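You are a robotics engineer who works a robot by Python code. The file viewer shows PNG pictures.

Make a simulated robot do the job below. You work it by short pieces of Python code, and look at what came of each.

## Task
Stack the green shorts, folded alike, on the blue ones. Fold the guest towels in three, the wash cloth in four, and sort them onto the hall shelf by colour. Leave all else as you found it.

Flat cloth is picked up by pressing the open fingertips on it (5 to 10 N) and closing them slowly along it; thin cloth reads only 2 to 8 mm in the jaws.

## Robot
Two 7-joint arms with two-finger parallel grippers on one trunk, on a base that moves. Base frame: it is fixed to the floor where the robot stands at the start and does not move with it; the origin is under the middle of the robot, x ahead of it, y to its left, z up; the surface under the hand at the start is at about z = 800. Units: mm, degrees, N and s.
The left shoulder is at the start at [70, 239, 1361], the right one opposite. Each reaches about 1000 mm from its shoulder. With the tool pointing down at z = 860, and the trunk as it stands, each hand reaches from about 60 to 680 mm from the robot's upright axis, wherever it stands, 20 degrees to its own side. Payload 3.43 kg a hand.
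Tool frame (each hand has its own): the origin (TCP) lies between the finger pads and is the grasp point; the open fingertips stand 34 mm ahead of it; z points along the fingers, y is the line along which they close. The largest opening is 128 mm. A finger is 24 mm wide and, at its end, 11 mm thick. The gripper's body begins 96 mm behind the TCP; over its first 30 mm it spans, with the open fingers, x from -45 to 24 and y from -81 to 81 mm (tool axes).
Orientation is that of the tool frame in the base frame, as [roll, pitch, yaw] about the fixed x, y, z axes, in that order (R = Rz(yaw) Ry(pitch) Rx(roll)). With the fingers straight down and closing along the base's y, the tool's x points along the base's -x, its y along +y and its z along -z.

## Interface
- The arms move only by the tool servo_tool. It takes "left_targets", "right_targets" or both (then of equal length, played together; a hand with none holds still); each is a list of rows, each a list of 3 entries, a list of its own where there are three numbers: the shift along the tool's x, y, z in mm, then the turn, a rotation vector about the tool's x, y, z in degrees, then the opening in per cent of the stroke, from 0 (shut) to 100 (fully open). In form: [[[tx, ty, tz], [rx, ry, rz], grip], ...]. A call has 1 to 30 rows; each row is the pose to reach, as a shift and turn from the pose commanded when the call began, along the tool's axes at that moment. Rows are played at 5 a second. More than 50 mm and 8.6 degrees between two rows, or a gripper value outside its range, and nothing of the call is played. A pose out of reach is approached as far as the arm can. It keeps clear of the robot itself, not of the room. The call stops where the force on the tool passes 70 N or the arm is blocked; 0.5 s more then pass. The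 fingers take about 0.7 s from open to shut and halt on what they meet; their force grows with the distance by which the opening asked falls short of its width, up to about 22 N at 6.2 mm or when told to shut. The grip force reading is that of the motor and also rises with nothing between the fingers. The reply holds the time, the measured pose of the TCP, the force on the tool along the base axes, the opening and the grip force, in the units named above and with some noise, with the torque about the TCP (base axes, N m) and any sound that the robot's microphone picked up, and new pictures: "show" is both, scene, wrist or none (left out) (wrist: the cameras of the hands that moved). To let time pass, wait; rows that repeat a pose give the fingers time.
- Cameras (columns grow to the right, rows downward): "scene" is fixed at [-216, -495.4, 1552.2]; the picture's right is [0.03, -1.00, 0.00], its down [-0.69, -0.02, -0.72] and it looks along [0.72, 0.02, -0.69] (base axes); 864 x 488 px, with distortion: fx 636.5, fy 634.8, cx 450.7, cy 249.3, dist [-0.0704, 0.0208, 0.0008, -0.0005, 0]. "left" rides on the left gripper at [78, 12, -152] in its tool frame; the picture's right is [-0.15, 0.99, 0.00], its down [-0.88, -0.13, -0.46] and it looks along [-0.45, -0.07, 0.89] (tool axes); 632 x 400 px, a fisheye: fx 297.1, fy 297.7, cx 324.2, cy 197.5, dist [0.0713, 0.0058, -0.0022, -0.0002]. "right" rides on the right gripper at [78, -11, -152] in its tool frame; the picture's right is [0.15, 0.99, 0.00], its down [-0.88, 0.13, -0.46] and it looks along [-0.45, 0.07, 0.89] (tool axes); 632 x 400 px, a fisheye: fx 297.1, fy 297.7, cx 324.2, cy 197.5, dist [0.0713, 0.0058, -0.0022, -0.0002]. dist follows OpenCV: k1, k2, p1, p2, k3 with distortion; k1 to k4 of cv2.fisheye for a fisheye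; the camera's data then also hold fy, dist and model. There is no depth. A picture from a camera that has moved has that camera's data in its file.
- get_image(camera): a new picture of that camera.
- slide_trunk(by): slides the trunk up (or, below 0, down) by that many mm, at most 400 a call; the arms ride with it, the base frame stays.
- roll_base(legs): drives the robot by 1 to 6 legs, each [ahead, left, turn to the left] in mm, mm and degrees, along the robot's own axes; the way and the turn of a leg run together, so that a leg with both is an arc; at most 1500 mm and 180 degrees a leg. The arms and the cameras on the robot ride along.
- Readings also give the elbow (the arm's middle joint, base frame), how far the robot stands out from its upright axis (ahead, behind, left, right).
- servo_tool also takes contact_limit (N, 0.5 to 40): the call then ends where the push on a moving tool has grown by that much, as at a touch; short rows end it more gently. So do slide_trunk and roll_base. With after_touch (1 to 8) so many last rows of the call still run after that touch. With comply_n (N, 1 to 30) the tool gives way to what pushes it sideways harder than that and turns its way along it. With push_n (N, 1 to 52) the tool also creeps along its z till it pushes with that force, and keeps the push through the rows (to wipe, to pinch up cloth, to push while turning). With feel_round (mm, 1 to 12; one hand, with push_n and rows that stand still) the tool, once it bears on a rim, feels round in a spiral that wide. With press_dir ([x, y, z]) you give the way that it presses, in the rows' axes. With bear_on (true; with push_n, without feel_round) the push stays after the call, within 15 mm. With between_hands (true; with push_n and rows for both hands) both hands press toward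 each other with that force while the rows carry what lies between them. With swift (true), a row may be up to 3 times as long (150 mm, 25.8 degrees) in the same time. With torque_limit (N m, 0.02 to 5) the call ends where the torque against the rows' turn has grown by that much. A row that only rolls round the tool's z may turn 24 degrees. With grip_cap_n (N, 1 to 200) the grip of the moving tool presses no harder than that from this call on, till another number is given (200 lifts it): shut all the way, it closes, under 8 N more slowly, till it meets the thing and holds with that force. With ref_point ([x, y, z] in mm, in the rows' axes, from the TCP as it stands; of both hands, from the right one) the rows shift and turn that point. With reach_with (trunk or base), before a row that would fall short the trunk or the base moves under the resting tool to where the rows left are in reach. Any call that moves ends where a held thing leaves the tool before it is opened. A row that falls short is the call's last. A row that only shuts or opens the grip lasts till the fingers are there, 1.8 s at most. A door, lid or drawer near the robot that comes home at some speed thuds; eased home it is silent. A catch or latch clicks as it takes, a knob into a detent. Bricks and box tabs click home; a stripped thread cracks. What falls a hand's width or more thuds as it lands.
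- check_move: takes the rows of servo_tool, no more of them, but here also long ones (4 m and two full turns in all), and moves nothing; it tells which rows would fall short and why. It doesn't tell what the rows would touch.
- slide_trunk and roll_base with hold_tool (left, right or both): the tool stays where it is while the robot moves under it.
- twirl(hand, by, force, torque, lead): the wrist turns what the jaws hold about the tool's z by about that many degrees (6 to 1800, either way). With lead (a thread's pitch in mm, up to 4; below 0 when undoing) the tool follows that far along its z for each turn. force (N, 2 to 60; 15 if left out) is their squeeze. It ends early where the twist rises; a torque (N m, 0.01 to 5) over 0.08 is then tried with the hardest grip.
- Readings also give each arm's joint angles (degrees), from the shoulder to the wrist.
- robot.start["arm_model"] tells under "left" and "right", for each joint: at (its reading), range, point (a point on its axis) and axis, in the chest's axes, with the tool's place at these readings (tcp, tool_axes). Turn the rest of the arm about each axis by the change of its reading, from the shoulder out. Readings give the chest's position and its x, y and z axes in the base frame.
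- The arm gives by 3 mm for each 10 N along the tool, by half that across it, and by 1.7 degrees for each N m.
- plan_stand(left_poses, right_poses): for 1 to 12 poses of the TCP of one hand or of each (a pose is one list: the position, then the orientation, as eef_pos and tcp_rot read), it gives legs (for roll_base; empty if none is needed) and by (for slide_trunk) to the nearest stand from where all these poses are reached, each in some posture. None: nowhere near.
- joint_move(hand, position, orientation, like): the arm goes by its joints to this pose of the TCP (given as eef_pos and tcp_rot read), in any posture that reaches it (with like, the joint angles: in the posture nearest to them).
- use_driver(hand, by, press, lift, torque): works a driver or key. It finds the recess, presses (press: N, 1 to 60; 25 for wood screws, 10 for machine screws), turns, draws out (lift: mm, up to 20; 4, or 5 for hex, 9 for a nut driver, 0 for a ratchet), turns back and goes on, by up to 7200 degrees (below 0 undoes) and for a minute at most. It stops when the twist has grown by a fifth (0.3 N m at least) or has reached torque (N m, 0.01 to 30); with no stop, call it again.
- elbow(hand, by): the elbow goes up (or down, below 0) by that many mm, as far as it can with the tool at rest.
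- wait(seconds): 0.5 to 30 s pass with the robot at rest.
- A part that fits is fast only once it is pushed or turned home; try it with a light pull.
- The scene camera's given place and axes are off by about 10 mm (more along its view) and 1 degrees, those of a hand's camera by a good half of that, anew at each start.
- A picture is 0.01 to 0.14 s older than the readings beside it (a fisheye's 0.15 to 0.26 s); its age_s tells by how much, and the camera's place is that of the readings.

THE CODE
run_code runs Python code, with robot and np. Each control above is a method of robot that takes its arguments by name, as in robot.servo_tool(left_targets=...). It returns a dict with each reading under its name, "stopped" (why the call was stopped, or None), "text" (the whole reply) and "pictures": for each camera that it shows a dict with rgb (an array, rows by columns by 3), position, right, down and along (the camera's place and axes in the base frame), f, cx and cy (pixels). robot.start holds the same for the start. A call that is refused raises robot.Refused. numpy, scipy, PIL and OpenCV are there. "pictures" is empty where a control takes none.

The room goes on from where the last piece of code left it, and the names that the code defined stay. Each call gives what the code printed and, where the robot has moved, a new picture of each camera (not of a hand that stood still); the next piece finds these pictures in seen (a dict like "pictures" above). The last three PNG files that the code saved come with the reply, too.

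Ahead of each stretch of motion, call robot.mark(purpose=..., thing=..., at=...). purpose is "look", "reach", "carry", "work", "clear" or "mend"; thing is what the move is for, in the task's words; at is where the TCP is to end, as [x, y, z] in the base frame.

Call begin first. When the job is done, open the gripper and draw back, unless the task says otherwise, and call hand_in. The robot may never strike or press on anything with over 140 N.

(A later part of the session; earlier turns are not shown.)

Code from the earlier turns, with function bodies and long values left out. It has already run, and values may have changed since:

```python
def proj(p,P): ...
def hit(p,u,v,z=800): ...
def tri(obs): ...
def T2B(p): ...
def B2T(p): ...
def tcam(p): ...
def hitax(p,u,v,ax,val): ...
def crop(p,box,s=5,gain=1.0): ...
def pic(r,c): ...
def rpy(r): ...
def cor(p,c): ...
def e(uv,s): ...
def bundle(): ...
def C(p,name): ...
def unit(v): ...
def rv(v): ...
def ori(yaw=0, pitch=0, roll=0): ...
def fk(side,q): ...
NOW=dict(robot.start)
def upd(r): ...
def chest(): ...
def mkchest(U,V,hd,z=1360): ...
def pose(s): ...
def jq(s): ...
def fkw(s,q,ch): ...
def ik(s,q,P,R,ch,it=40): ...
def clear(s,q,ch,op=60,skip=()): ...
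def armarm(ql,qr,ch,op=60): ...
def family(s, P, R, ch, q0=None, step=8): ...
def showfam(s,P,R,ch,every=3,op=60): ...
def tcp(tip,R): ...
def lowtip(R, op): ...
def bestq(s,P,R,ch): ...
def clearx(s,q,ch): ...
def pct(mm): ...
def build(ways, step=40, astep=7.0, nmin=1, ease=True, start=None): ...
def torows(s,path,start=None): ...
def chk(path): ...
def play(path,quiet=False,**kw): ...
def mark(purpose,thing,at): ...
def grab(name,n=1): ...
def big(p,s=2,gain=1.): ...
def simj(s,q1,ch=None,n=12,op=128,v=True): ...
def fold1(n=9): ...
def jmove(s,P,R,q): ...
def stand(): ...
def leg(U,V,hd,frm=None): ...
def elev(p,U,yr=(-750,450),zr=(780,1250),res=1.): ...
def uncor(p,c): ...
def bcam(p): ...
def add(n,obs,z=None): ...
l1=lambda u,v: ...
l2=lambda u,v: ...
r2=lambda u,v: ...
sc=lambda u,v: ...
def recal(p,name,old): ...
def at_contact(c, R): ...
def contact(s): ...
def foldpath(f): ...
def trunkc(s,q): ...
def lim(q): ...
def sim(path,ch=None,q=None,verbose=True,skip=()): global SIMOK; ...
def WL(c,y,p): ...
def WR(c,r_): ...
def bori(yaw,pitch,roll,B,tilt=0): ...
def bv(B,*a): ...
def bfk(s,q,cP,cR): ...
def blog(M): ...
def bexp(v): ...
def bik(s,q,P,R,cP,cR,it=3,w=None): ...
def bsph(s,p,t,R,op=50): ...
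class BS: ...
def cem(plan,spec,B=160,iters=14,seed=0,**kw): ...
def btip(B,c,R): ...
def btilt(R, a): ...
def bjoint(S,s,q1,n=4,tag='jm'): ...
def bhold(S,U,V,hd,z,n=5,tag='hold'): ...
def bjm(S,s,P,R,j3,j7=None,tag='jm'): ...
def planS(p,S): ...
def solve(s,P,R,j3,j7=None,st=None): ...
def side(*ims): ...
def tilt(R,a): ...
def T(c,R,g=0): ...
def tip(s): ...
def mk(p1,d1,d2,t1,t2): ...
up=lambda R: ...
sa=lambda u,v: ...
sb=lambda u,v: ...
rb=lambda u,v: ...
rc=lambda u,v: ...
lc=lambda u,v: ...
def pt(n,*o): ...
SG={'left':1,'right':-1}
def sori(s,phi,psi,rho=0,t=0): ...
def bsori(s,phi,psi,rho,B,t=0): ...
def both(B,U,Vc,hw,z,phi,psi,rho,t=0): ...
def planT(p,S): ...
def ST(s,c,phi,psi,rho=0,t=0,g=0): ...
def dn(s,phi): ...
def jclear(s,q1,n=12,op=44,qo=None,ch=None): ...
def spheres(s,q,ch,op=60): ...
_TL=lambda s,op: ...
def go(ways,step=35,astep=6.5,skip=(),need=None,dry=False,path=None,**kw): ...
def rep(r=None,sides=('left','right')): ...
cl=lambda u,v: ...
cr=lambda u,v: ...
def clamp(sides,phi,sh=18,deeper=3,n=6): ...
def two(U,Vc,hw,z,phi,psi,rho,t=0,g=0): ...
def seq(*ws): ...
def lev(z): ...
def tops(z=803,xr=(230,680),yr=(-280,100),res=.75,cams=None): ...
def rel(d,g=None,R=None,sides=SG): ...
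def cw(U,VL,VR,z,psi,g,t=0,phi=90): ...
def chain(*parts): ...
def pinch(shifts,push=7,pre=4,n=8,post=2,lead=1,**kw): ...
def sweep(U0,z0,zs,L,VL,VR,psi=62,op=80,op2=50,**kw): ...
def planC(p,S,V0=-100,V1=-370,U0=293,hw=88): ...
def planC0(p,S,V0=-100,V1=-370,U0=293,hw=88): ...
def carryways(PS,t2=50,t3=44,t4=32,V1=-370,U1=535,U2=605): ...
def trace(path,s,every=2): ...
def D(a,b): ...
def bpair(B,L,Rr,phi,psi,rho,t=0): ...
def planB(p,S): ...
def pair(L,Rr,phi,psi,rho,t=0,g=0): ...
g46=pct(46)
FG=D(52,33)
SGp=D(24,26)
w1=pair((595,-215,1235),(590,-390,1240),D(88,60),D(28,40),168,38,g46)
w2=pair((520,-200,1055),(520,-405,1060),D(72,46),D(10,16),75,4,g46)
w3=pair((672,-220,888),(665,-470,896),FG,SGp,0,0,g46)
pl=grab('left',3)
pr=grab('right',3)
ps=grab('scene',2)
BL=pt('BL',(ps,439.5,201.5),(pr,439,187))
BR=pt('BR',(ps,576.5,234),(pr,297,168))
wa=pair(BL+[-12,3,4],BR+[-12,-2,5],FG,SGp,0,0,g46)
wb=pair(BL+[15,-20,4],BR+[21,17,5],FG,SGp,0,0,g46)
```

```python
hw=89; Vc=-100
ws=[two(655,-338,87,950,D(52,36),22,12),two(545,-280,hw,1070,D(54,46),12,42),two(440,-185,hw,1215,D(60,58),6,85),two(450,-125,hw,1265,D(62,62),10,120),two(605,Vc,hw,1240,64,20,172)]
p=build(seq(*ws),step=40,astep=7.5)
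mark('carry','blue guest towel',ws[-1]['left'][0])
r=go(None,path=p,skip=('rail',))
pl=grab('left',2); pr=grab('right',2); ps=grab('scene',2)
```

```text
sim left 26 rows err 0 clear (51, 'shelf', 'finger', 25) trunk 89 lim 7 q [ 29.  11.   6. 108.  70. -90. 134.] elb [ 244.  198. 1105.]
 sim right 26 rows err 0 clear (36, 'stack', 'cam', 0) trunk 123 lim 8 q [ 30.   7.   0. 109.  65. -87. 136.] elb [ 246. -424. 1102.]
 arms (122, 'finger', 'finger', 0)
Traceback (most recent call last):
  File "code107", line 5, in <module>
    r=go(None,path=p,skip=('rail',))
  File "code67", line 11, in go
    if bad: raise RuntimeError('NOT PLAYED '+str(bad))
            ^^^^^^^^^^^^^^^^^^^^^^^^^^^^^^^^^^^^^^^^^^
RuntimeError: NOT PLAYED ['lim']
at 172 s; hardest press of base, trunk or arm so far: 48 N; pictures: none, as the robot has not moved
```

```python
ws=[two(655,-338,87,950,D(52,36),22,12),two(550,-280,hw,1065,D(54,46),12,42),two(475,-185,hw,1195,D(62,60),6,85),two(495,-120,hw,1255,D(66,66),10,122),two(605,Vc,hw,1240,64,20,172)]
p=build(seq(*ws),step=40,astep=7.5)
mark('carry','blue guest towel',ws[-1]['left'][0])
r=go(None,path=p,skip=('rail',),need=dict(lim=12))
pl=grab('left',2); pr=grab('right',2); ps=grab('scene',2)
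```

```text
sim left 26 rows err 0 clear (37, 'casing', 'elbow', 19) trunk 92 lim 16 q [ 29.  15.   3. 108.  72. -87. 135.] elb [ 240.  219. 1108.]
 sim right 26 rows err 0 clear (36, 'stack', 'cam', 0) trunk 126 lim 17 q [ 30.   9.  -1. 109.  66. -85. 137.] elb [ 245. -436. 1104.]
 arms (122, 'finger', 'finger', 0)
left tcp [ 592.7   16.3 1251.5] tip [ 606.5  -12.4 1239.7] F [-0.2 -0.3 -0.7] op 3.2 gf 21.2 q [ 30.  13.   5. 108.  71. -89. 134.] elb [ 246.  205. 1109.] (53, 'shelf', 'finger')
right tcp [ 588.7 -219.3 1249.2] tip [ 602.6 -190.5 1237.6] F [ 0.1 -0.6 -0.4] op 3.0 gf 16.9 q [ 29.   8.  -1. 110.  66. -86. 137.] elb [ 242. -433. 1100.] (52, 'shelf', 'finger')
at 179 s; hardest press of base, trunk or arm so far: 48 N; pictures: scene, right, left
```

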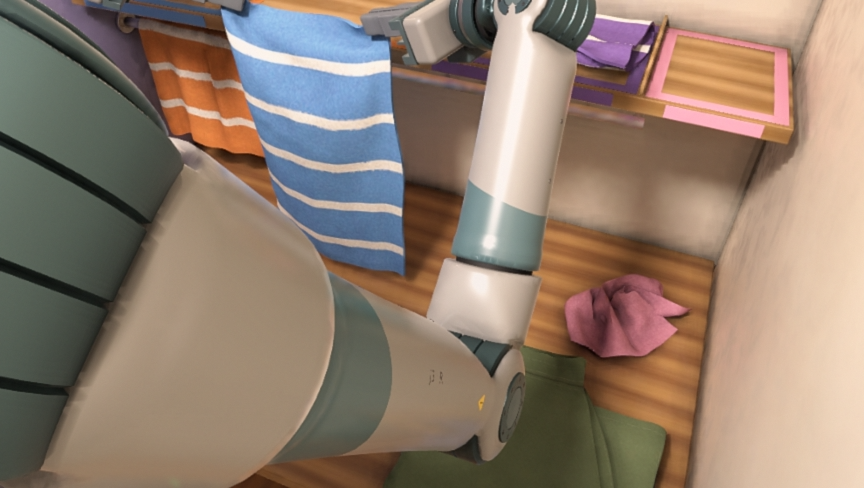

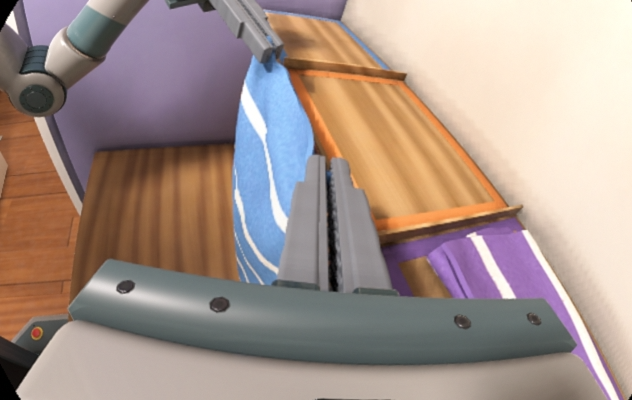

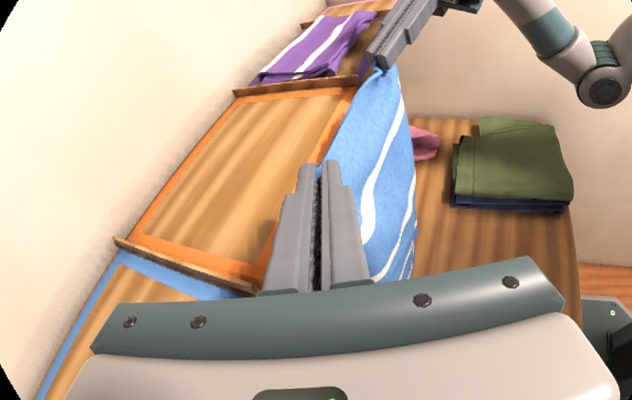

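```python
for U in(580,600,620): print(U,hitax(ps,404,276,0,U).round(),hitax(ps,340,262,0,U).round())
elev(ps,600,(-300,100),(780,1280),.6).save('a.png')
lay=[two(545,Vc,hw,1208,66,21,174),two(480,Vc,hw,1168,68,22,176),two(390,Vc,hw,1090,72,24,178),two(310,Vc,hw,1005,76,26,180),two(270,Vc,hw,950,80,28,182)]
p=build(seq(*lay),step=30); sim(p)
```

```text
580 [ 580. -229.  845.] [ 580. -117.  836.]
600 [ 600. -220.  822.] [ 600. -104.  813.]
620 [ 620. -210.  800.] [620. -90. 790.]
 sim left 16 rows err 0 clear (51, 'casing', 'elbow', 5) trunk 101 lim 17 q [-21.  12.   9. 120.  76. -87. 105.] elb [-109.  209. 1051.]
 sim right 16 rows err 0 clear (53, 'shelf', 'finger', 0) trunk 89 lim 16 q [-20.  12.  -0. 121.  70. -81. 109.] elb [-108. -452. 1049.]
 arms (156, 'finger', 'finger', 0)
at 179 s; hardest press of base, trunk or arm so far: 48 N; pictures: a.png
```

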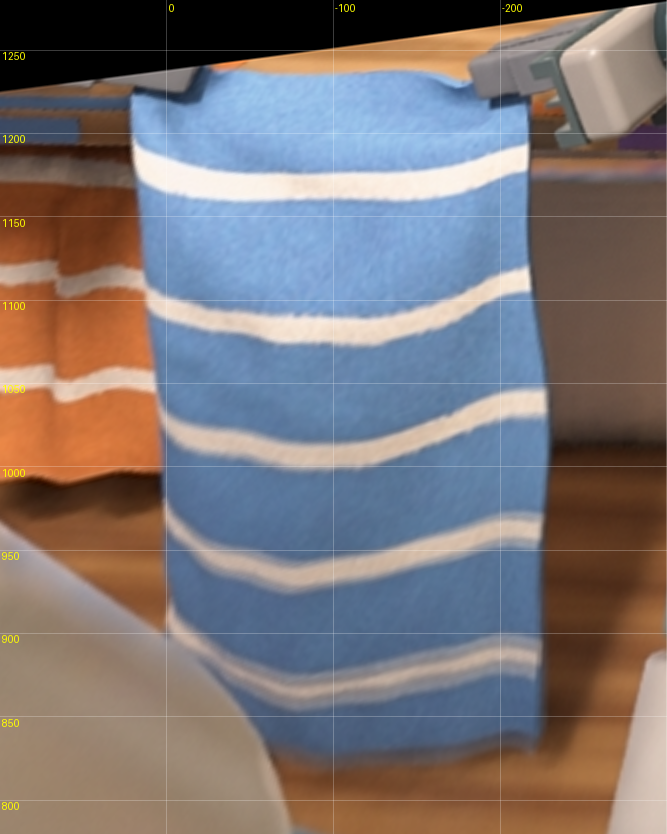

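```python
lay=[two(545,Vc,hw,1208,66,21,174),two(475,Vc,hw,1178,68,22,176),two(395,Vc,hw,1108,72,24,178),two(320,Vc,hw,1018,76,26,180),two(272,Vc,hw,950,80,30,182)]
mark('work','blue guest towel',lay[-1]['left'][0])
r=go(seq(*lay),step=30,need=dict(lim=11))
pl=grab('left',2); pr=grab('right',2); ps=grab('scene',2)
tops(803,(230,700),(-280,100),.8)
```

```text
sim left 16 rows err 0 clear (48, 'casing', 'elbow', 6) trunk 101 lim 16 q [-20.  13.   8. 121.  73. -87. 107.] elb [-105.  210. 1050.]
 sim right 16 rows err 0 clear (53, 'shelf', 'finger', 0) trunk 90 lim 15 q [-20.  12.  -1. 122.  68. -82. 111.] elb [-103. -452. 1048.]
 arms (156, 'finger', 'finger', 0)
left tcp [265.4  17.4 967. ] tip [270.5 -11.7 950.2] F [-0.5 -1.2  0.3] op 3.2 gf 20.7 q [-21.  12.   9. 120.  74. -88. 106.] elb [-109.  206. 1053.] (76, 'casing', 'fore')
right tcp [ 265.  -215.3  967.2] tip [ 270.1 -186.3  950.2] F [-0.7  0.7 -1. ] op 3.0 gf 17.2 q [-20.  11.  -1. 122.  67. -82. 111.] elb [-106. -452. 1045.] (127, 'stack', 'body')
at 184 s; hardest press of base, trunk or arm so far: 48 N; pictures: scene, right, left, a.png
```

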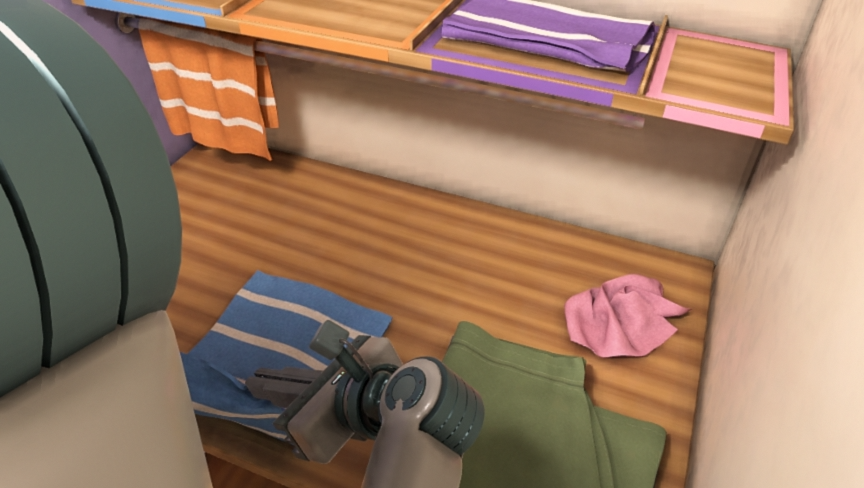

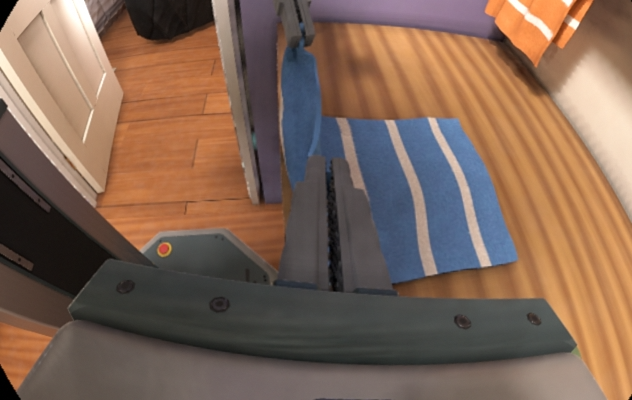

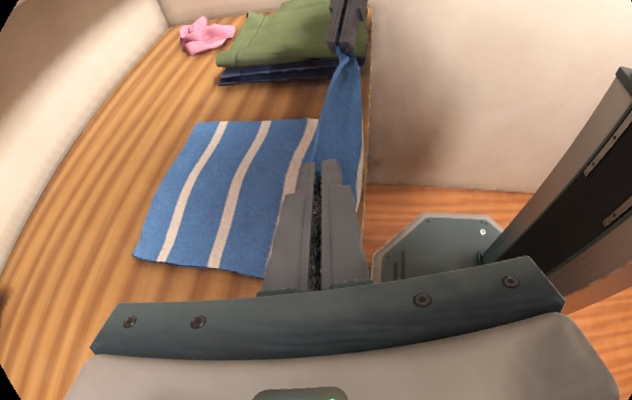

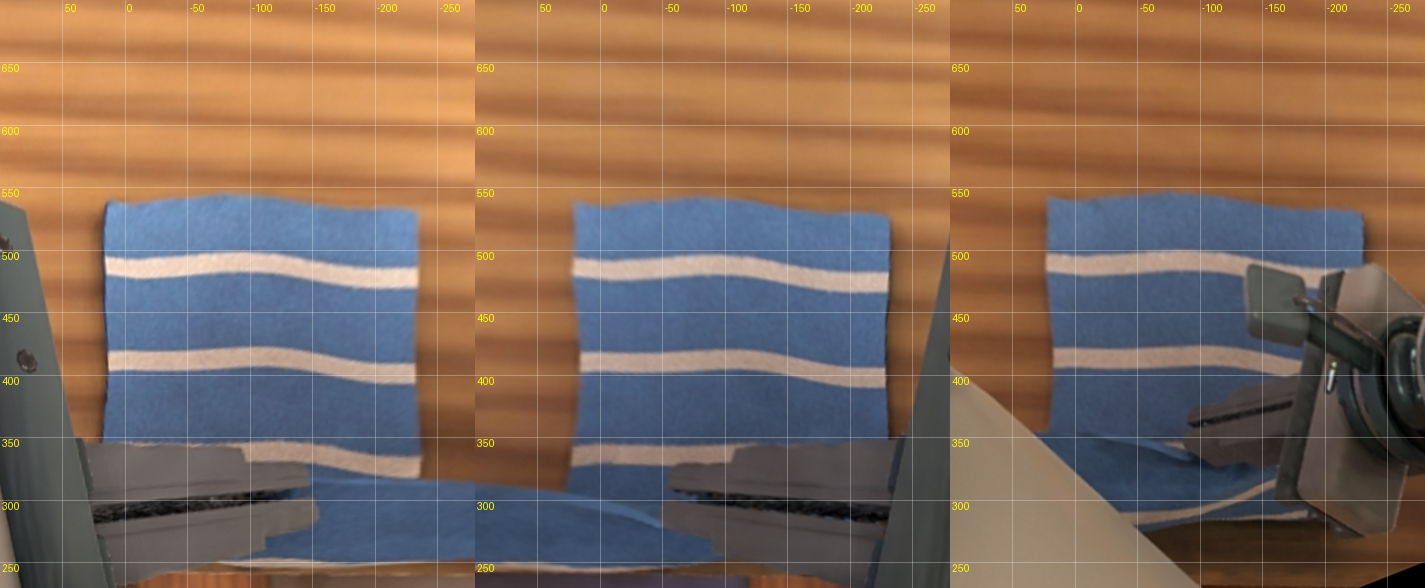

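```python
Vc=-105
f=[two(D(312,308),-102,hw,925,84,35,188),two(D(358,353),Vc,hw,875,89,41,196),two(D(389,382),Vc,hw,823,92,44,200)]
mark('work','blue guest towel',f[-1]['left'][0])
r=go(seq(*f),step=22)
rel=[two(D(397,390),Vc,hw,825,92,44,200,g=pct(24))]
up=[two(D(408,401),Vc,hw+32,850,92,47,196,g=pct(30)),two(D(465,458),Vc,hw+22,862,90,58,184,g=pct(38)),cw(D(523,515),-5,-209,826,62,pct(38),t=-3)]
mark('clear','blue guest towel',up[0]['left'][0])
r=go(None,path=chain((seq(*rel),dict(step=4,ease=False)),(seq(*up),dict(step=22))))
pl=grab('left',2); pr=grab('right',2); ps=grab('scene',2)
tops(803,(230,620),(-280,70),.75)
```

```text
sim left 10 rows err 0 clear (69, 'casing', 'elbow', 6) trunk 101 lim 23 q [  3.  12.  -4.  89.  58. -89. 112.] elb [  59.  196. 1035.]
 sim right 10 rows err 0 clear (28, 'stack', 'body', 9) trunk 89 lim 23 q [  3.  10. -10.  90.  56. -86. 116.] elb [  55. -436. 1034.]
 arms (162, 'finger', 'finger', 7)
left tcp [389.1   8.1 847.4] tip [388.3 -16.4 823.8] F [-1.5 -3.6  0.6] op 3.0 gf 20.8 q [  2.  12.  -4.  90.  58. -89. 112.] elb [  58.  197. 1035.] (66, 'casing', 'elbow')
right tcp [ 386.5 -218.6  846.5] tip [ 385.6 -194.1  823. ] F [ 0.5  3.1 -0.1] op 3.3 gf 17.0 q [  2.  10. -10.  91.  56. -86. 116.] elb [  57. -438. 1034.] (31, 'stack', 'body')
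 sim left 12 rows err 0 clear (44, 'casing', 'elbow', 5) trunk 110 lim 22 q [ 24.  11. -18.  74.  45. -89. 106.] elb [ 206.  185. 1080.]
 sim right 12 rows err 0 clear (28, 'stack', 'body', 0) trunk 98 lim 24 q [ 24.   9. -22.  74.  44. -88. 109.] elb [ 203. -420. 1079.]
 arms (161, 'finger', 'finger', 0)
left tcp [525.3   4.6 860.9] tip [523.8 -11.4 830.9] F [-0.1  0.6 -0.5] op 37.8 gf 0.0 q [ 23.  11. -17.  75.  45. -90. 105.] elb [ 203.  185. 1079.] (80, 'shelf', 'wrist')
right tcp [ 515.8 -215.   862.6] tip [ 514.3 -199.1  832.6] F [ 1.   0.6 -0.2] op 37.1 gf 0.0 q [ 23.   9. -22.  76.  43. -88. 110.] elb [ 200. -425. 1074.] (84, 'shelf', 'wrist')
at 189 s; hardest press of base, trunk or arm so far: 48 N; pictures: scene, right, left, a.png
```

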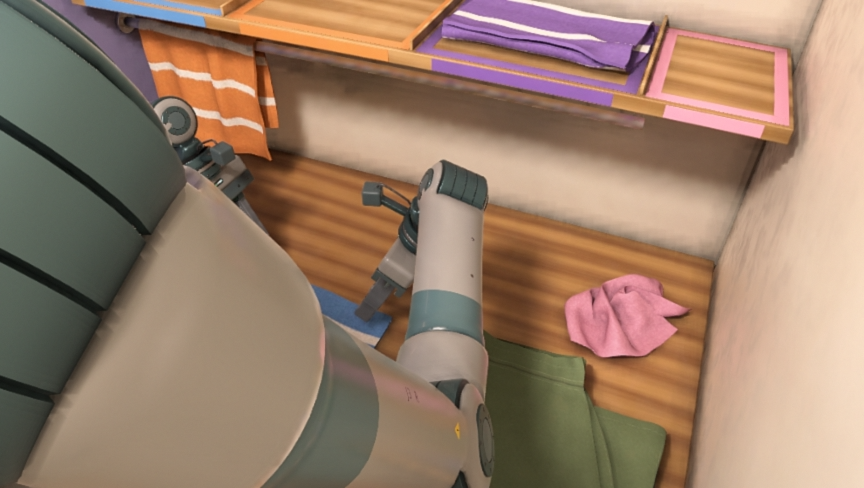

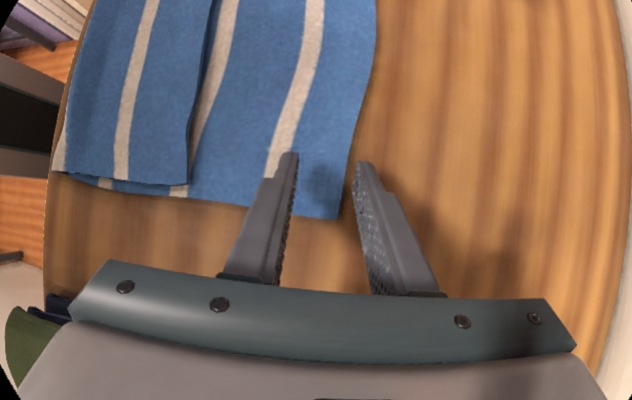

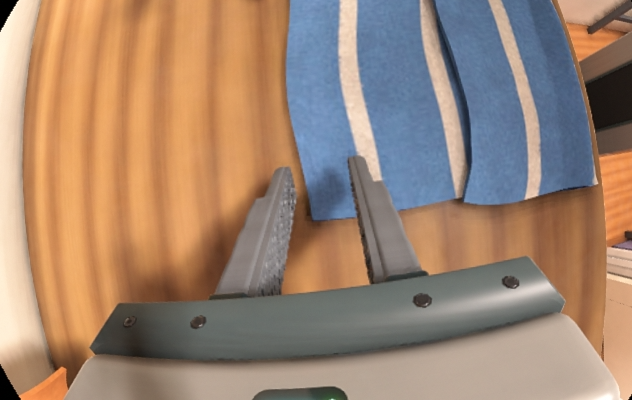

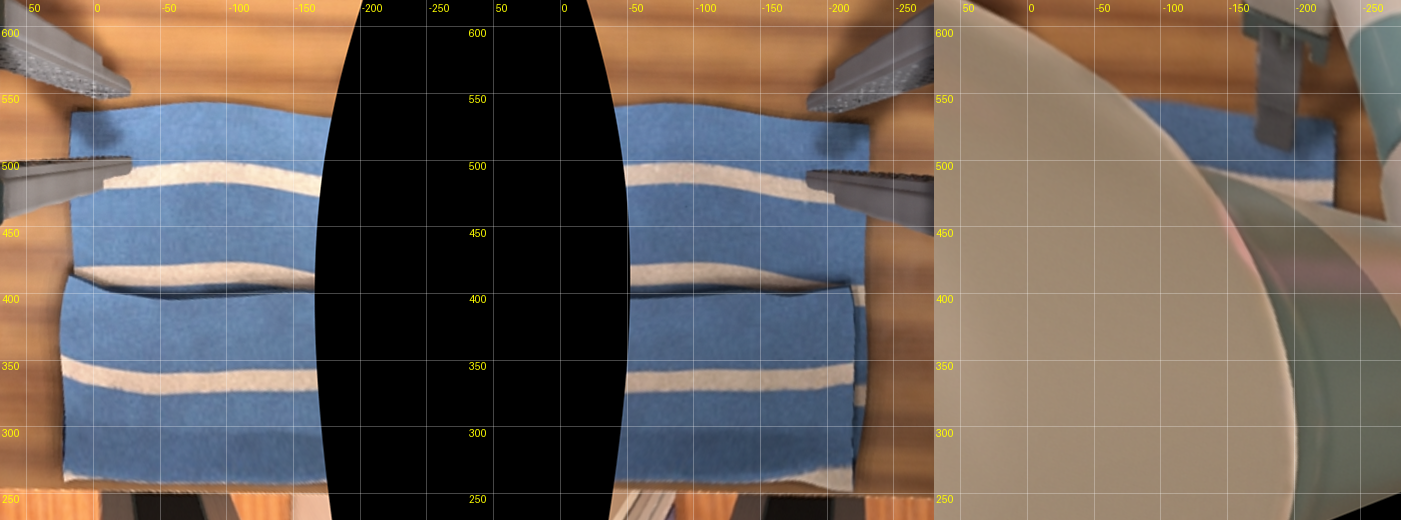

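```python
w=cw(D(521,513),-5,-209,804,62,pct(38),t=-3)
mark('reach','blue guest towel',w['left'][0])
r=go(seq(w),step=10,need=dict(clear=-10))
mark('work','blue guest towel',w['left'][0]+[-17,0,0])
r=pinch({s:[-17,0,0.6] for s in SG},push=6,n=7,pre=3)
pl=grab('left',2); pr=grab('right',2)
side(crop(pl,(220,20,420,260),3,1.3),crop(pr,(230,20,430,260),3,1.3)).save('a.png')
```

```text
sim left 4 rows err 0 clear (81, 'shelf', 'wrist', 0) trunk 131 lim 26 q [ 23.  11. -18.  71.  44. -87. 103.] elb [ 204.  180. 1076.]
 sim right 4 rows err 0 clear (70, 'stack', 'body', 3) trunk 119 lim 28 q [ 23.   8. -22.  71.  43. -85. 107.] elb [ 201. -417. 1076.]
 arms (164, 'cam', 'cam', 2)
left tcp [523.7  -3.1 840.4] tip [522.  -19.  810.4] F [ 0.5 -0.   0.3] op 37.8 gf 0.0 q [ 23.  10. -18.  71.  44. -87. 103.] elb [ 204.  179. 1078.] (89, 'casing', 'elbow')
right tcp [ 514.7 -213.4  840.4] tip [ 513.1 -197.4  810.4] F [-0.   0.4  0.5] op 37.1 gf 0.1 q [ 23.   8. -22.  73.  43. -85. 108.] elb [ 198. -417. 1076.] (74, 'stack', 'body')
left tcp [507.7  -1.9 838.5] tip [506.2 -17.9 808.5] F [ 1.7 -0.4  5.9] op 6.5 gf 7.8 q [ 20.  11. -18.  75.  44. -87. 104.] elb [ 186.  182. 1071.] (84, 'casing', 'elbow')
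right tcp [ 499.3 -213.6  837.2] tip [ 497.7 -197.5  807.3] F [2.2 0.4 5.5] op 4.3 gf 22.1 q [ 21.   9. -22.  76.  43. -86. 108.] elb [ 185. -422. 1068.] (71, 'stack', 'body')
at 193 s; hardest press of base, trunk or arm so far: 48 N; pictures: scene, right, left, a.png
```

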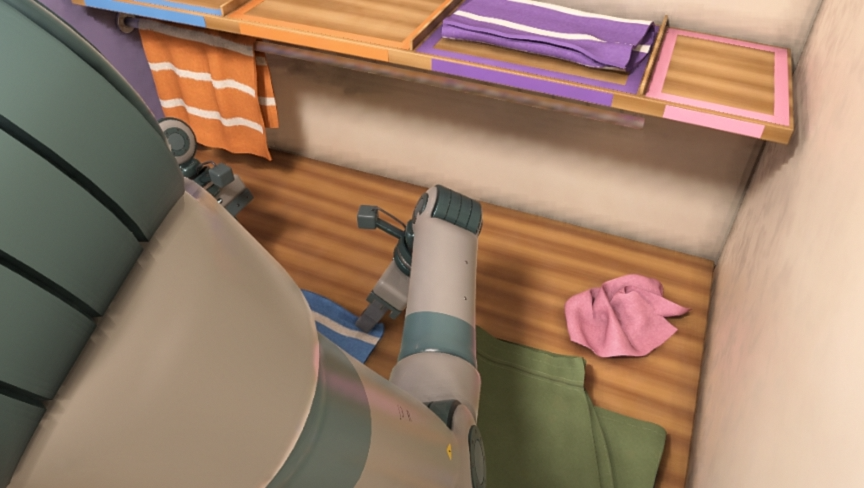

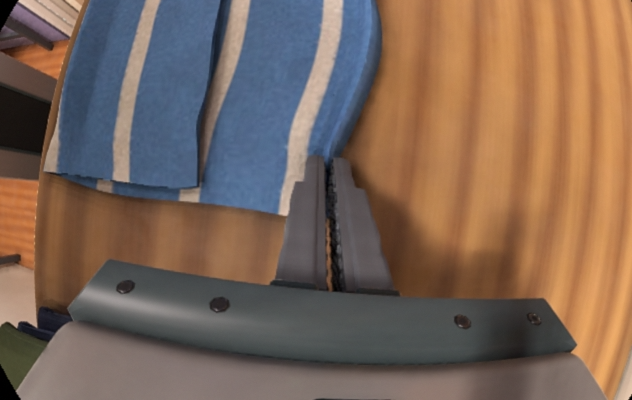

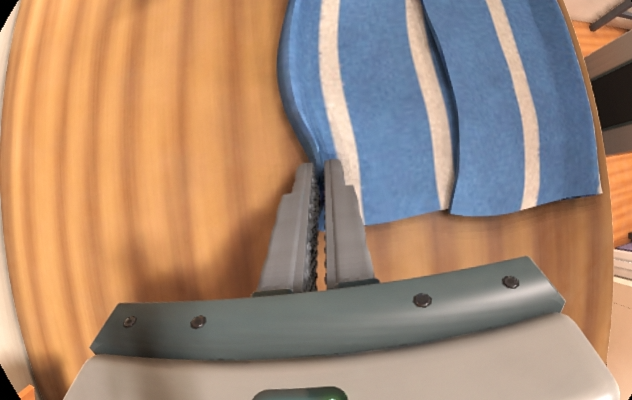

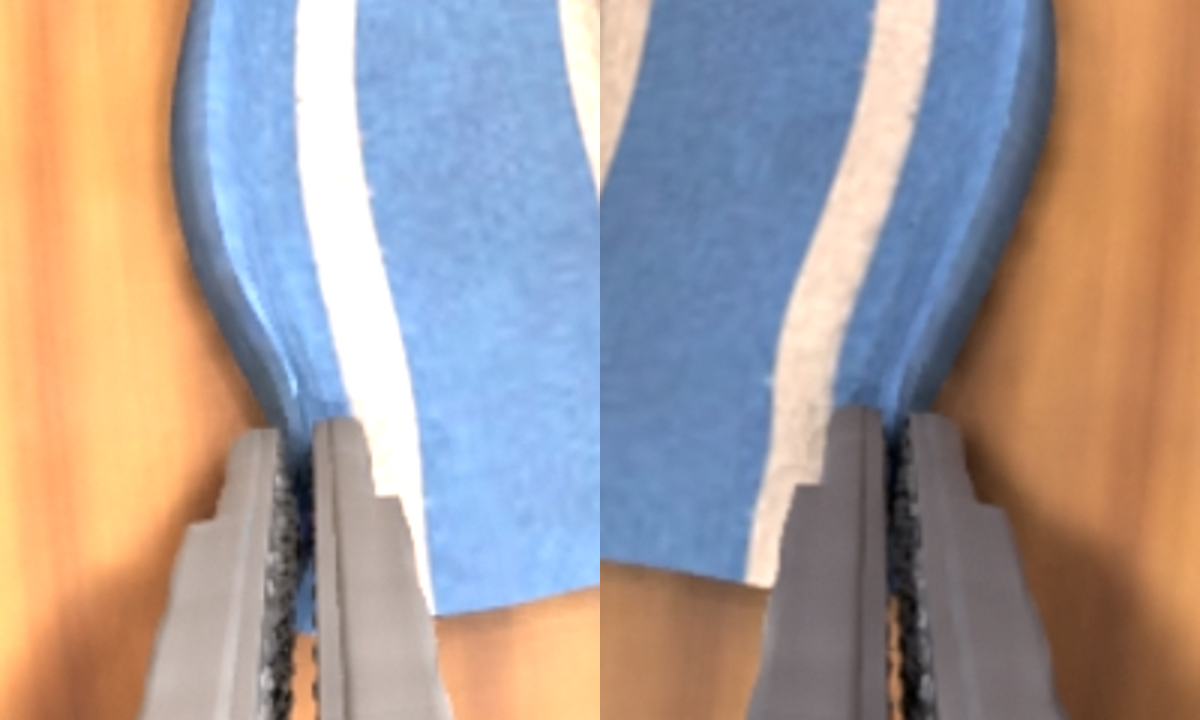

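```python
print(NOW['left_opening'],NOW['left_grasp_force'])
Vc=-107; hw2=90.5
arc=[(492,853,6),(458,888,15),(410,899,24),(364,884,32),(333,853,38),(322,830,40)]
ws=[two(D(U,409+(U-410)*.94),Vc,hw2,D(z,808+(z-808)*(.94 if z>835 else 1)),90,62,180,t) for U,z,t in arc]
mark('work','blue guest towel',ws[-1]['left'][0])
r=go(seq(*ws),step=24)
pl=grab('left',2); pr=grab('right',2)
tops(812,(200,480),(-280,70),.5,cams=(pl,pr))
```

```text
6.5 7.8
 sim left 13 rows err 0 clear (43, 'casing', 'elbow', 5) trunk 115 lim 22 q [-26.  18. -17. 116.  26. -41.  94.] elb [-139.  239. 1070.]
 sim right 13 rows err 0 clear (49, 'stack', 'body', 12) trunk 102 lim 23 q [-22.  18. -24. 115.  18. -41. 102.] elb [-123. -482. 1062.]
 arms (162, 'cam', 'cam', 0)
left tcp [299.8  -0.8 850.9] tip [318.9 -16.7 827.8] F [-0.8  0.4 -0.9] op 4.1 gf 21.9 q [-26.  18. -17. 115.  27. -41.  93.] elb [-142.  236. 1072.] (48, 'lwall', 'elbow')
right tcp [ 306.4 -213.5  851.9] tip [ 325.6 -197.5  828.9] F [-0.4  0.7 -0.8] op 3.9 gf 22.0 q [-22.  17. -25. 114.  18. -41. 102.] elb [-123. -482. 1060.] (52, 'stack', 'body')
at 197 s; hardest press of base, trunk or arm so far: 48 N; pictures: scene, right, left, a.png
```

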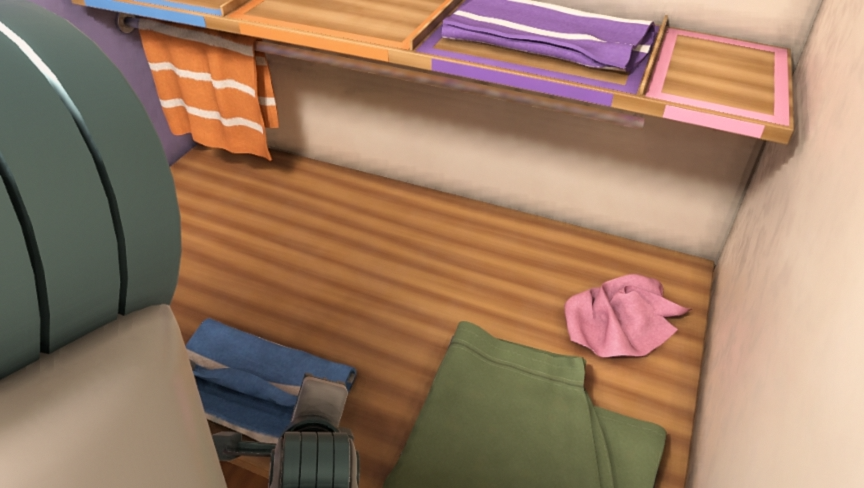

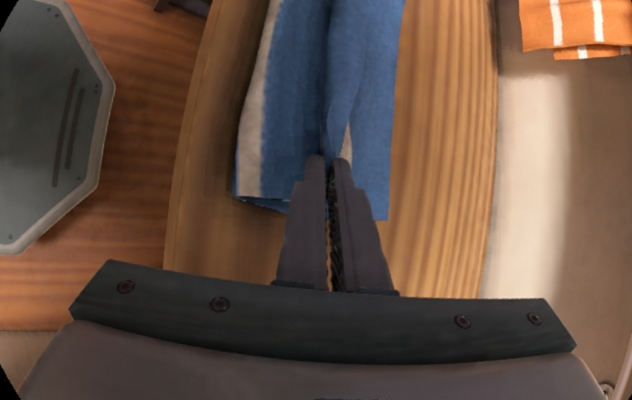

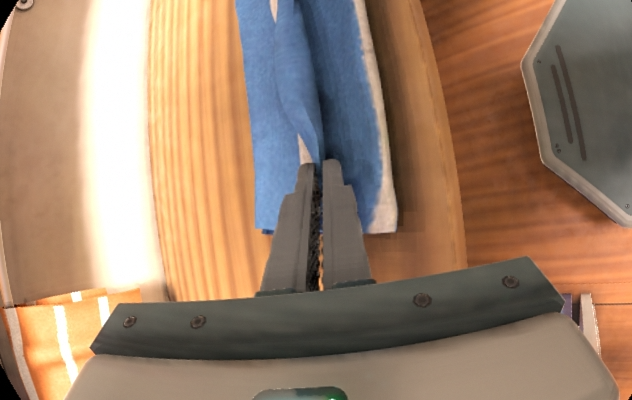

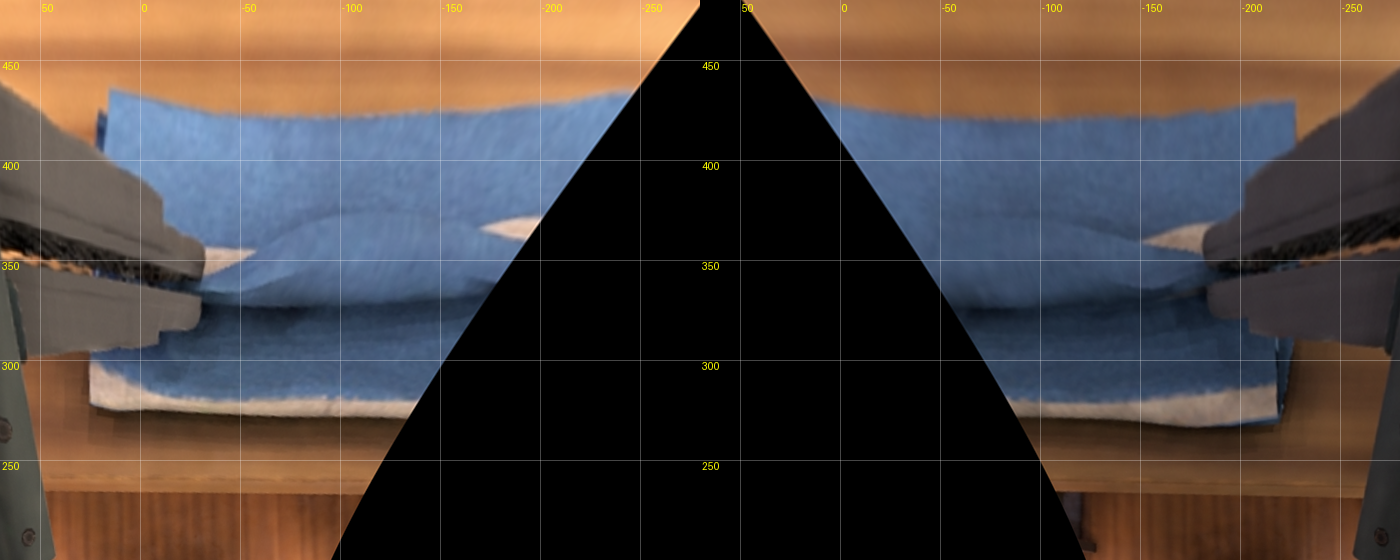

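```python
p=sweep(325,828,815,66,-5,-208)
mark('work','blue guest towel',p['left'][-1][0])
r=go(None,path=p,need=dict(clear=0))
pl=grab('left',2); pr=grab('right',2)
tops(812,(200,480),(-280,70),.5,cams=(pl,pr))
```

```text
sim left 15 rows err 0 clear (51, 'lwall', 'elbow', 0) trunk 113 lim 25 q [-11.  17. -16. 114.  39. -87. 113.] elb [ -42.  231. 1044.]
 sim right 15 rows err 0 clear (52, 'stack', 'body', 0) trunk 104 lim 27 q [ -8.  16. -23. 113.  36. -85. 118.] elb [ -29. -473. 1041.]
 arms (162, 'cam', 'cam', 0)
left tcp [275.7   0.3 851.7] tip [275.7 -15.7 821.7] F [0.4 0.3 0.3] op 50.0 gf 0.0 q [-11.  18. -16. 114.  39. -86. 114.] elb [ -43.  235. 1047.] (50, 'lwall', 'elbow')
right tcp [ 273.3 -213.4  849.7] tip [ 273.3 -197.6  819.6] F [0.5 0.1 0.9] op 48.2 gf 0.1 q [ -9.  16. -23. 114.  35. -86. 118.] elb [ -31. -472. 1038.] (85, 'stack', 'body')
at 202 s; hardest press of base, trunk or arm so far: 48 N; pictures: scene, right, left, a.png
```

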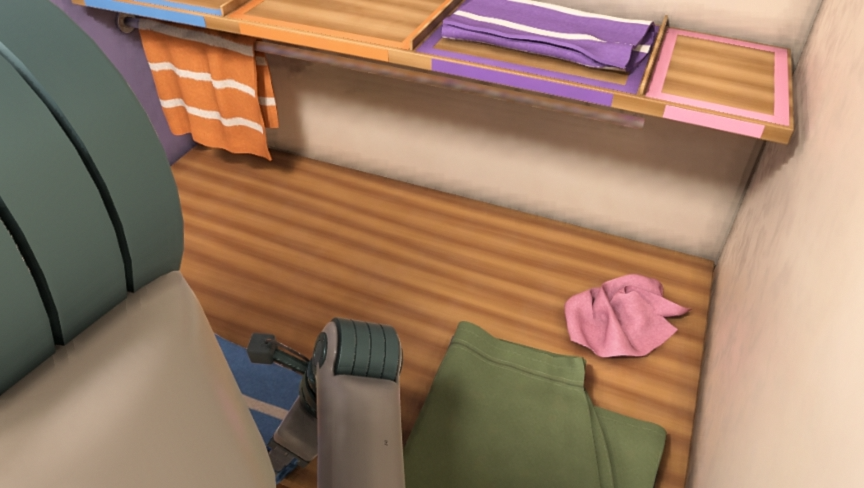

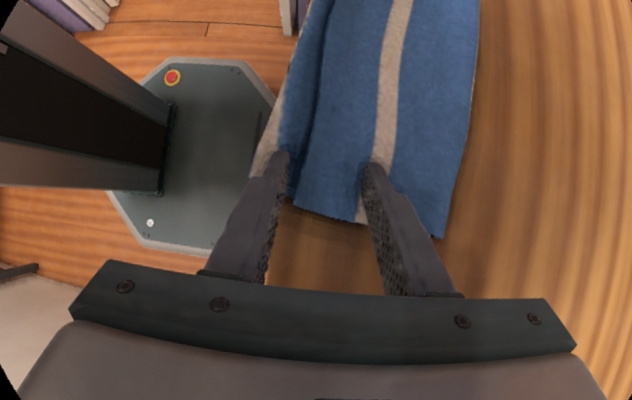

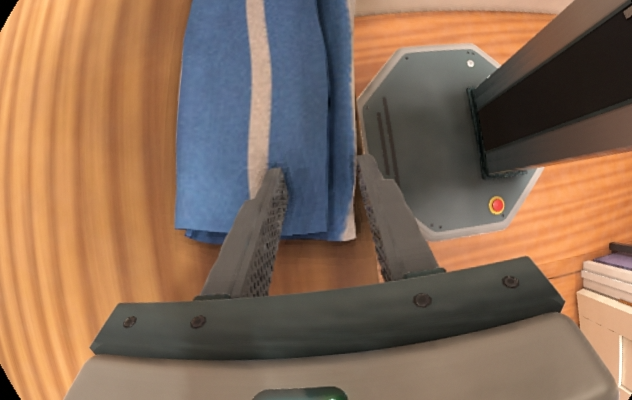

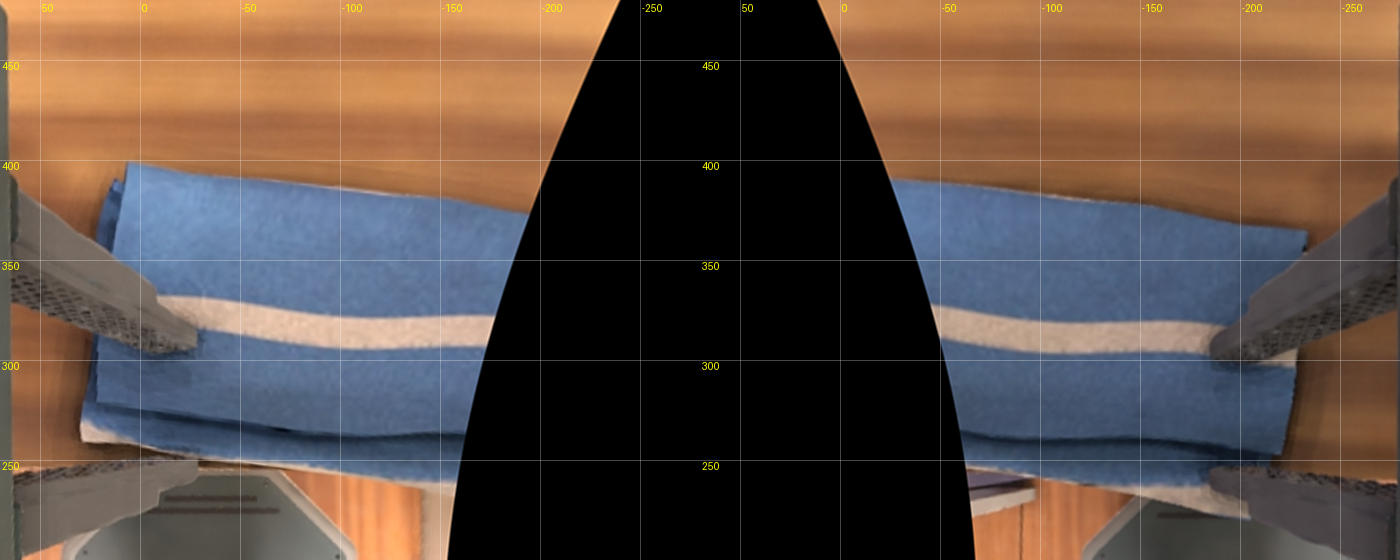

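```python
def planD(p,S,V1=207,hw=87):
    B=S.B; p0=D(p['sl0'],p['sr']); p1=D(p['sl'],p['sr'])
    S.go(3,'pinch',**bpair(B,(298,-6,812),(279,-183,812),90,p0,180,6))
    S.go(4,'lift',**both(B,p['U1'],p['Va'],hw,p['z1'],90,p0,180,p['t1']))
    S.base(p['UB'],p['VB'],p['hB'],1452)
    S.go(4,'mid',**both(B,p['Um'],p['Vm'],hw,1160,90,p1,180,p['tm']))
    S.go(3,'high',**both(B,p['U2'],p['V2'],hw,1310,90,p1,180,p['t2']))
    S.go(4,'over',**both(B,808,V1,hw,1312,90,p1,180,p['t3']))
    S.go(3,'laid',**both(B,712,V1,hw,1208,90,p1,180,p['t4']))
    S.go(2,'open',**both(B,675,V1,hw,1220,90,p1,180,p['t4']+3))
    S.go(2,'back',**both(B,630,V1-10,hw,1262,90,p1,180,p['t4']+16))
    S.cost+=np.maximum(p['t4']-28,0)*.05+abs(p['hB'])*.005+abs(p['sl']-p['sl0'])*.02+abs(p['VB']+130)*.002+abs(p['UB']+65)*.002+abs(p['sl']-90)*.01
specD=dict(sl0=(70,110),sl=(90,115),sr=(50,70),U1=(330,520),Va=(-110,20),z1=(940,1100),t1=(5,40),UB=(-160,-63),VB=(-130,40),hB=(-10,30),Um=(450,570),Vm=(40,200),tm=(20,55),U2=(540,600),V2=(120,207),t2=(30,65),t3=(25,55),t4=(20,45))
BS.NEED['lim']=13
bp=cem(planD,specD,B=200,iters=20)
```

```text
score 1.82 {'sl0': 74, 'sl': 114, 'sr': 50, 'U1': 431, 'Va': -103, 'z1': 941, 't1': 40, 'UB': -143, 'VB': -130, 'hB': 15, 'Um': 538, 'Vm': 41, 'tm': 55, 'U2': 596, 'V2': 124, 't2': 57, 't3': 55, 't4': 26}
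pinch   l q[-10  16 -23 116  22 -88 118] e[ -31  219 1041] a67 h120 t109 l27 | r q[-13  17 -20 109  48 -71 105] e[ -54 -485 1049] a119 h43 t107 l35 aa157 r14
lift    l q[ -8  16 -23 127   7 -70 115] e[ -17  218 1039] a68 h191 t109 l17 | r q[ -7  18 -17 118  43 -57  94] e[ -11 -491 1046] a113 h118 t113 l26 aa153 r14
base    l q[ -8  16 -23 127   7 -70 115] e[-188  218 1036] a68 h152 t109 l17 | r q[ -7  18 -17 118  43 -57  94] e[   4 -464 1043] a139 h161 t113 l26 aa153 r15
mid     l q[ 29  -3 -34 109 -28 -92 112] e[ 100  141 1092] a127 h127 t95 l19 | r q[ 17  11 -12 122  27 -72 109] e[ 159 -369 1059] a144 h117 t117 l21 aa43 r14
high    l q[ 46  -2 -23 105 -17 -98 102] e[ 194  183 1180] a85 h161 t135 l17 | r q[ 40   2 -16 114  22 -85 114] e[ 283 -271 1146] a220 h150 t133 l25 aa43 r14
over    l q[ 73  -5 -19  40 -12 -61 107] e[ 281  185 1359] a100 h66 t118 l17 | r q[ 64  -3 -14  56  30 -57  98] e[ 367 -205 1297] a160 h57 t118 l19 aa42 r14
laid    l q[ 71  -5 -19  41  -7 -86  94] e[ 277  186 1342] a99 h54 t119 l18 | r q[ 59  -5 -11  61  32 -79 113] e[ 348 -200 1259] a134 h44 t113 l18 aa42 r14
open    l q[ 63  -2 -19  62  -8 -95  93] e[ 254  204 1284] a81 h65 t125 l20 | r q[ 53  -5 -13  74  30 -83 117] e[ 328 -204 1225] a152 h54 t110 l18 aa43 r14
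back    l q[ 53   1 -19  88  -9 -99  96] e[ 216  217 1220] a55 h90 t129 l16 | r q[ 47  -3 -17  94  24 -84 119] e[ 302 -219 1183] a199 h102 t128 l19 aa43 r14
{'arm': 56, 'hand': 44, 'trunk': 88, 'lim': 16, 'arms': 43, 'reach': 15}
at 202 s; hardest press of base, trunk or arm so far: 48 N; pictures: none, as the robot has not moved
```

```python
def planD2(p,S):
    planD(p,S); S.cost+=abs(p['sl']-p['sl0'])*.06+abs(p['sl']-90)*.04
specD['sl']=(92,110); specD['sl0']=(80,108)
for seed in(1,2):
    bp=cem(planD2,specD,B=200,iters=22,seed=seed)
```

```text
score 4.98 {'sl0': 80, 'sl': 110, 'sr': 50, 'U1': 422, 'Va': -95, 'z1': 940, 't1': 40, 'UB': -129, 'VB': -130, 'hB': 18, 'Um': 525, 'Vm': 41, 'tm': 55, 'U2': 594, 'V2': 120, 't2': 56, 't3': 52, 't4': 24}
pinch   l q[ -9  15 -26 117  15 -92 121] e[ -22  207 1037] a78 h125 t104 l23 | r q[-13  17 -20 109  48 -71 105] e[ -54 -485 1049] a119 h43 t107 l35 aa135 r14
lift    l q[ -8  16 -28 128  -2 -74 120] e[ -16  218 1039] a68 h193 t109 l15 | r q[ -8  17 -18 118  42 -57  94] e[ -18 -486 1045] a118 h119 t110 l25 aa131 r14
base    l q[ -8  16 -28 128  -2 -74 120] e[-192  215 1036] a70 h149 t109 l15 | r q[ -8  17 -18 118  42 -57  94] e[  26 -454 1042] a150 h160 t110 l25 aa131 r15
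mid     l q[ 28  -2 -37 113 -23 -93 112] e[  91  161 1087] a106 h142 t97 l21 | r q[ 12  12 -10 129  25 -74 111] e[ 158 -373 1050] a136 h130 t115 l15 aa46 r14
high    l q[ 47  -2 -25 106 -11 -99 103] e[ 195  200 1185] a68 h154 t136 l15 | r q[ 38   5 -14 119  23 -89 116] e[ 300 -269 1138] a213 h152 t137 l24 aa46 r14
over    l q[ 75  -7 -20  38  -4 -62 102] e[ 283  196 1373] a89 h65 t114 l16 | r q[ 62   0 -12  63  28 -63 102] e[ 386 -202 1280] a152 h54 t125 l22 aa46 r14
laid    l q[ 73  -6 -21  38  -1 -86  93] e[ 280  196 1359] a89 h57 t114 l15 | r q[ 56  -2  -9  67  32 -84 116] e[ 363 -196 1241] a130 h45 t119 l20 aa46 r14
open    l q[ 65  -3 -21  60  -1 -96  93] e[ 257  217 1297] a68 h67 t122 l19 | r q[ 51  -2 -11  80  30 -87 120] e[ 344 -199 1211] a147 h56 t116 l20 aa46 r14
back    l q[  55    1  -21   87   -3 -100   96] e[ 219  234 1231] a40 h77 t129 l14 | r q[ 45  -1 -15  99  24 -88 121] e[ 320 -213 1174] a193 h103 t132 l21 aa46 r14
{'arm': 41, 'hand': 44, 'trunk': 92, 'lim': 15, 'arms': 46, 'reach': 15}
score 5.06 {'sl0': 90, 'sl': 110, 'sr': 50, 'U1': 379, 'Va': -102, 'z1': 941, 't1': 40, 'UB': -115, 'VB': -130, 'hB': 21, 'Um': 540, 'Vm': 42, 'tm': 47, 'U2': 599, 'V2': 141, 't2': 53, 't3': 55, 't4': 22}
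pinch   l q[ -6  12 -33 115   4 -99 125] e[  -4  187 1032] a93 h129 t95 l16 | r q[-13  17 -20 109  48 -71 105] e[ -54 -485 1049] a119 h43 t107 l35 aa100 r14
lift    l q[ -9  15 -39 131 -20 -84 130] e[ -25  206 1037] a79 h197 t85 l12 | r q[-14  19 -17 123  41 -56  94] e[ -61 -497 1053] a106 h118 t113 l20 aa96 r14
base    l q[ -9  15 -39 131 -20 -84 130] e[-200  197 1034] a88 h186 t85 l12 | r q[-14  19 -17 123  41 -56  94] e[  22 -471 1050] a132 h161 t113 l20 aa96 r15
mid     l q[  34   -4  -39  108  -17 -101  111] e[ 132  169 1116] a99 h119 t102 l14 | r q[ 15  15  -6 129  30 -82 118] e[ 207 -373 1061] a132 h108 t129 l14 aa46 r14
high    l q[  50   -1  -27  104   -6 -101  104] e[ 202  224 1201] a45 h133 t142 l14 | r q[ 39   7 -14 120  23 -92 122] e[ 331 -260 1144] a217 h152 t145 l23 aa46 r14
over    l q[ 72  -8 -24  43  -3 -61 105] e[ 278  205 1354] a80 h67 t110 l15 | r q[ 57   5 -14  73  28 -64 106] e[ 401 -213 1250] a134 h57 t135 l27 aa46 r14
laid    l q[ 76  -9 -25  33   2 -85  93] e[ 285  195 1378] a91 h59 t106 l12 | r q[ 54   2  -9  73  34 -87 121] e[ 383 -201 1227] a119 h47 t128 l24 aa46 r14
open    l q[ 66  -5 -25  57   2 -96  94] e[ 261  222 1309] a63 h67 t117 l18 | r q[ 50   1 -11  85  32 -90 124] e[ 366 -204 1201] a137 h57 t148 l24 aa46 r14
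back    l q[  56    0  -25   85    0 -102   97] e[ 223  243 1241] a33 h77 t125 l13 | r q[ 44   3 -15 103  26 -92 126] e[ 345 -219 1170] a181 h105 t141 l23 aa46 r14
{'arm': 33, 'hand': 44, 'trunk': 86, 'lim': 12, 'arms': 46, 'reach': 15}
at 202 s; hardest press of base, trunk or arm so far: 48 N; pictures: none, as the robot has not moved
```

```python
specD.update(sl=(101,104),sl0=(86,94),sr=(52,60),U1=(400,520),z1=(960,1080),Va=(-90,0),t1=(15,45),UB=(-130,-63),hB=(5,25),VB=(-130,-40))
bp=cem(planD2,specD,B=200,iters=18,seed=3)
```

```text
score 5.35 {'sl0': 94, 'sl': 104, 'sr': 53, 'U1': 400, 'Va': -87, 'z1': 960, 't1': 45, 'UB': -93, 'VB': -130, 'hB': 25, 'Um': 567, 'Vm': 40, 'tm': 41, 'U2': 597, 'V2': 147, 't2': 51, 't3': 52, 't4': 21}
pinch   l q[  -5   11  -35  114    0 -102  127] e[   4  178 1031] a99 h129 t92 l13 | r q[-13  17 -21 110  43 -73 108] e[ -53 -481 1047] a123 h51 t105 l33 aa77 r14
lift    l q[ -6  17 -42 131 -26 -85 133] e[  -9  214 1038] a70 h204 t91 l13 | r q[-13  17 -20 125  32 -54  97] e[ -51 -480 1047] a123 h137 t105 l19 aa73 r14
base    l q[ -6  17 -42 131 -26 -85 133] e[-189  205 1035] a81 h164 t91 l13 | r q[-13  17 -20 125  32 -54  97] e[  68 -442 1044] a162 h174 t105 l19 aa73 r15
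mid     l q[  39   -7  -39  102   -6 -102  108] e[ 163  176 1140] a91 h90 t103 l12 | r q[ 16  17  -3 131  31 -90 124] e[ 262 -364 1070] a138 h79 t140 l13 aa47 r14
high    l q[  51   -2  -27  105    3 -102  102] e[ 203  243 1206] a27 h108 t141 l12 | r q[  39   10  -15  126   20 -100  128] e[ 367 -246 1146] a186 h157 t151 l15 aa47 r14
over    l q[ 74 -10 -24  42   6 -63  98] e[ 282  218 1364] a67 h48 t105 l13 | r q[ 55   9 -14  82  24 -73 114] e[ 431 -210 1236] a123 h56 t144 l31 aa47 r14
laid    l q[ 76 -11 -25  32   9 -86  90] e[ 287  209 1384] a76 h48 t101 l11 | r q[ 51   5  -9  82  33 -93 126] e[ 408 -195 1210] a109 h50 t160 l21 aa47 r14
open    l q[ 67  -6 -26  57   9 -97  92] e[ 263  237 1315] a49 h48 t113 l16 | r q[ 47   5 -10  92  31 -97 130] e[ 393 -198 1188] a128 h60 t153 l18 aa47 r14
back    l q[  57   -1  -25   86    8 -102   96] e[ 224  258 1245] a20 h58 t122 l12 | r q[ 43   6 -15 110  24 -98 131] e[ 375 -212 1163] a171 h108 t148 l17 aa47 r14
{'arm': 20, 'hand': 49, 'trunk': 92, 'lim': 12, 'arms': 47, 'reach': 15}
at 202 s; hardest press of base, trunk or arm so far: 48 N; pictures: none, as the robot has not moved
```

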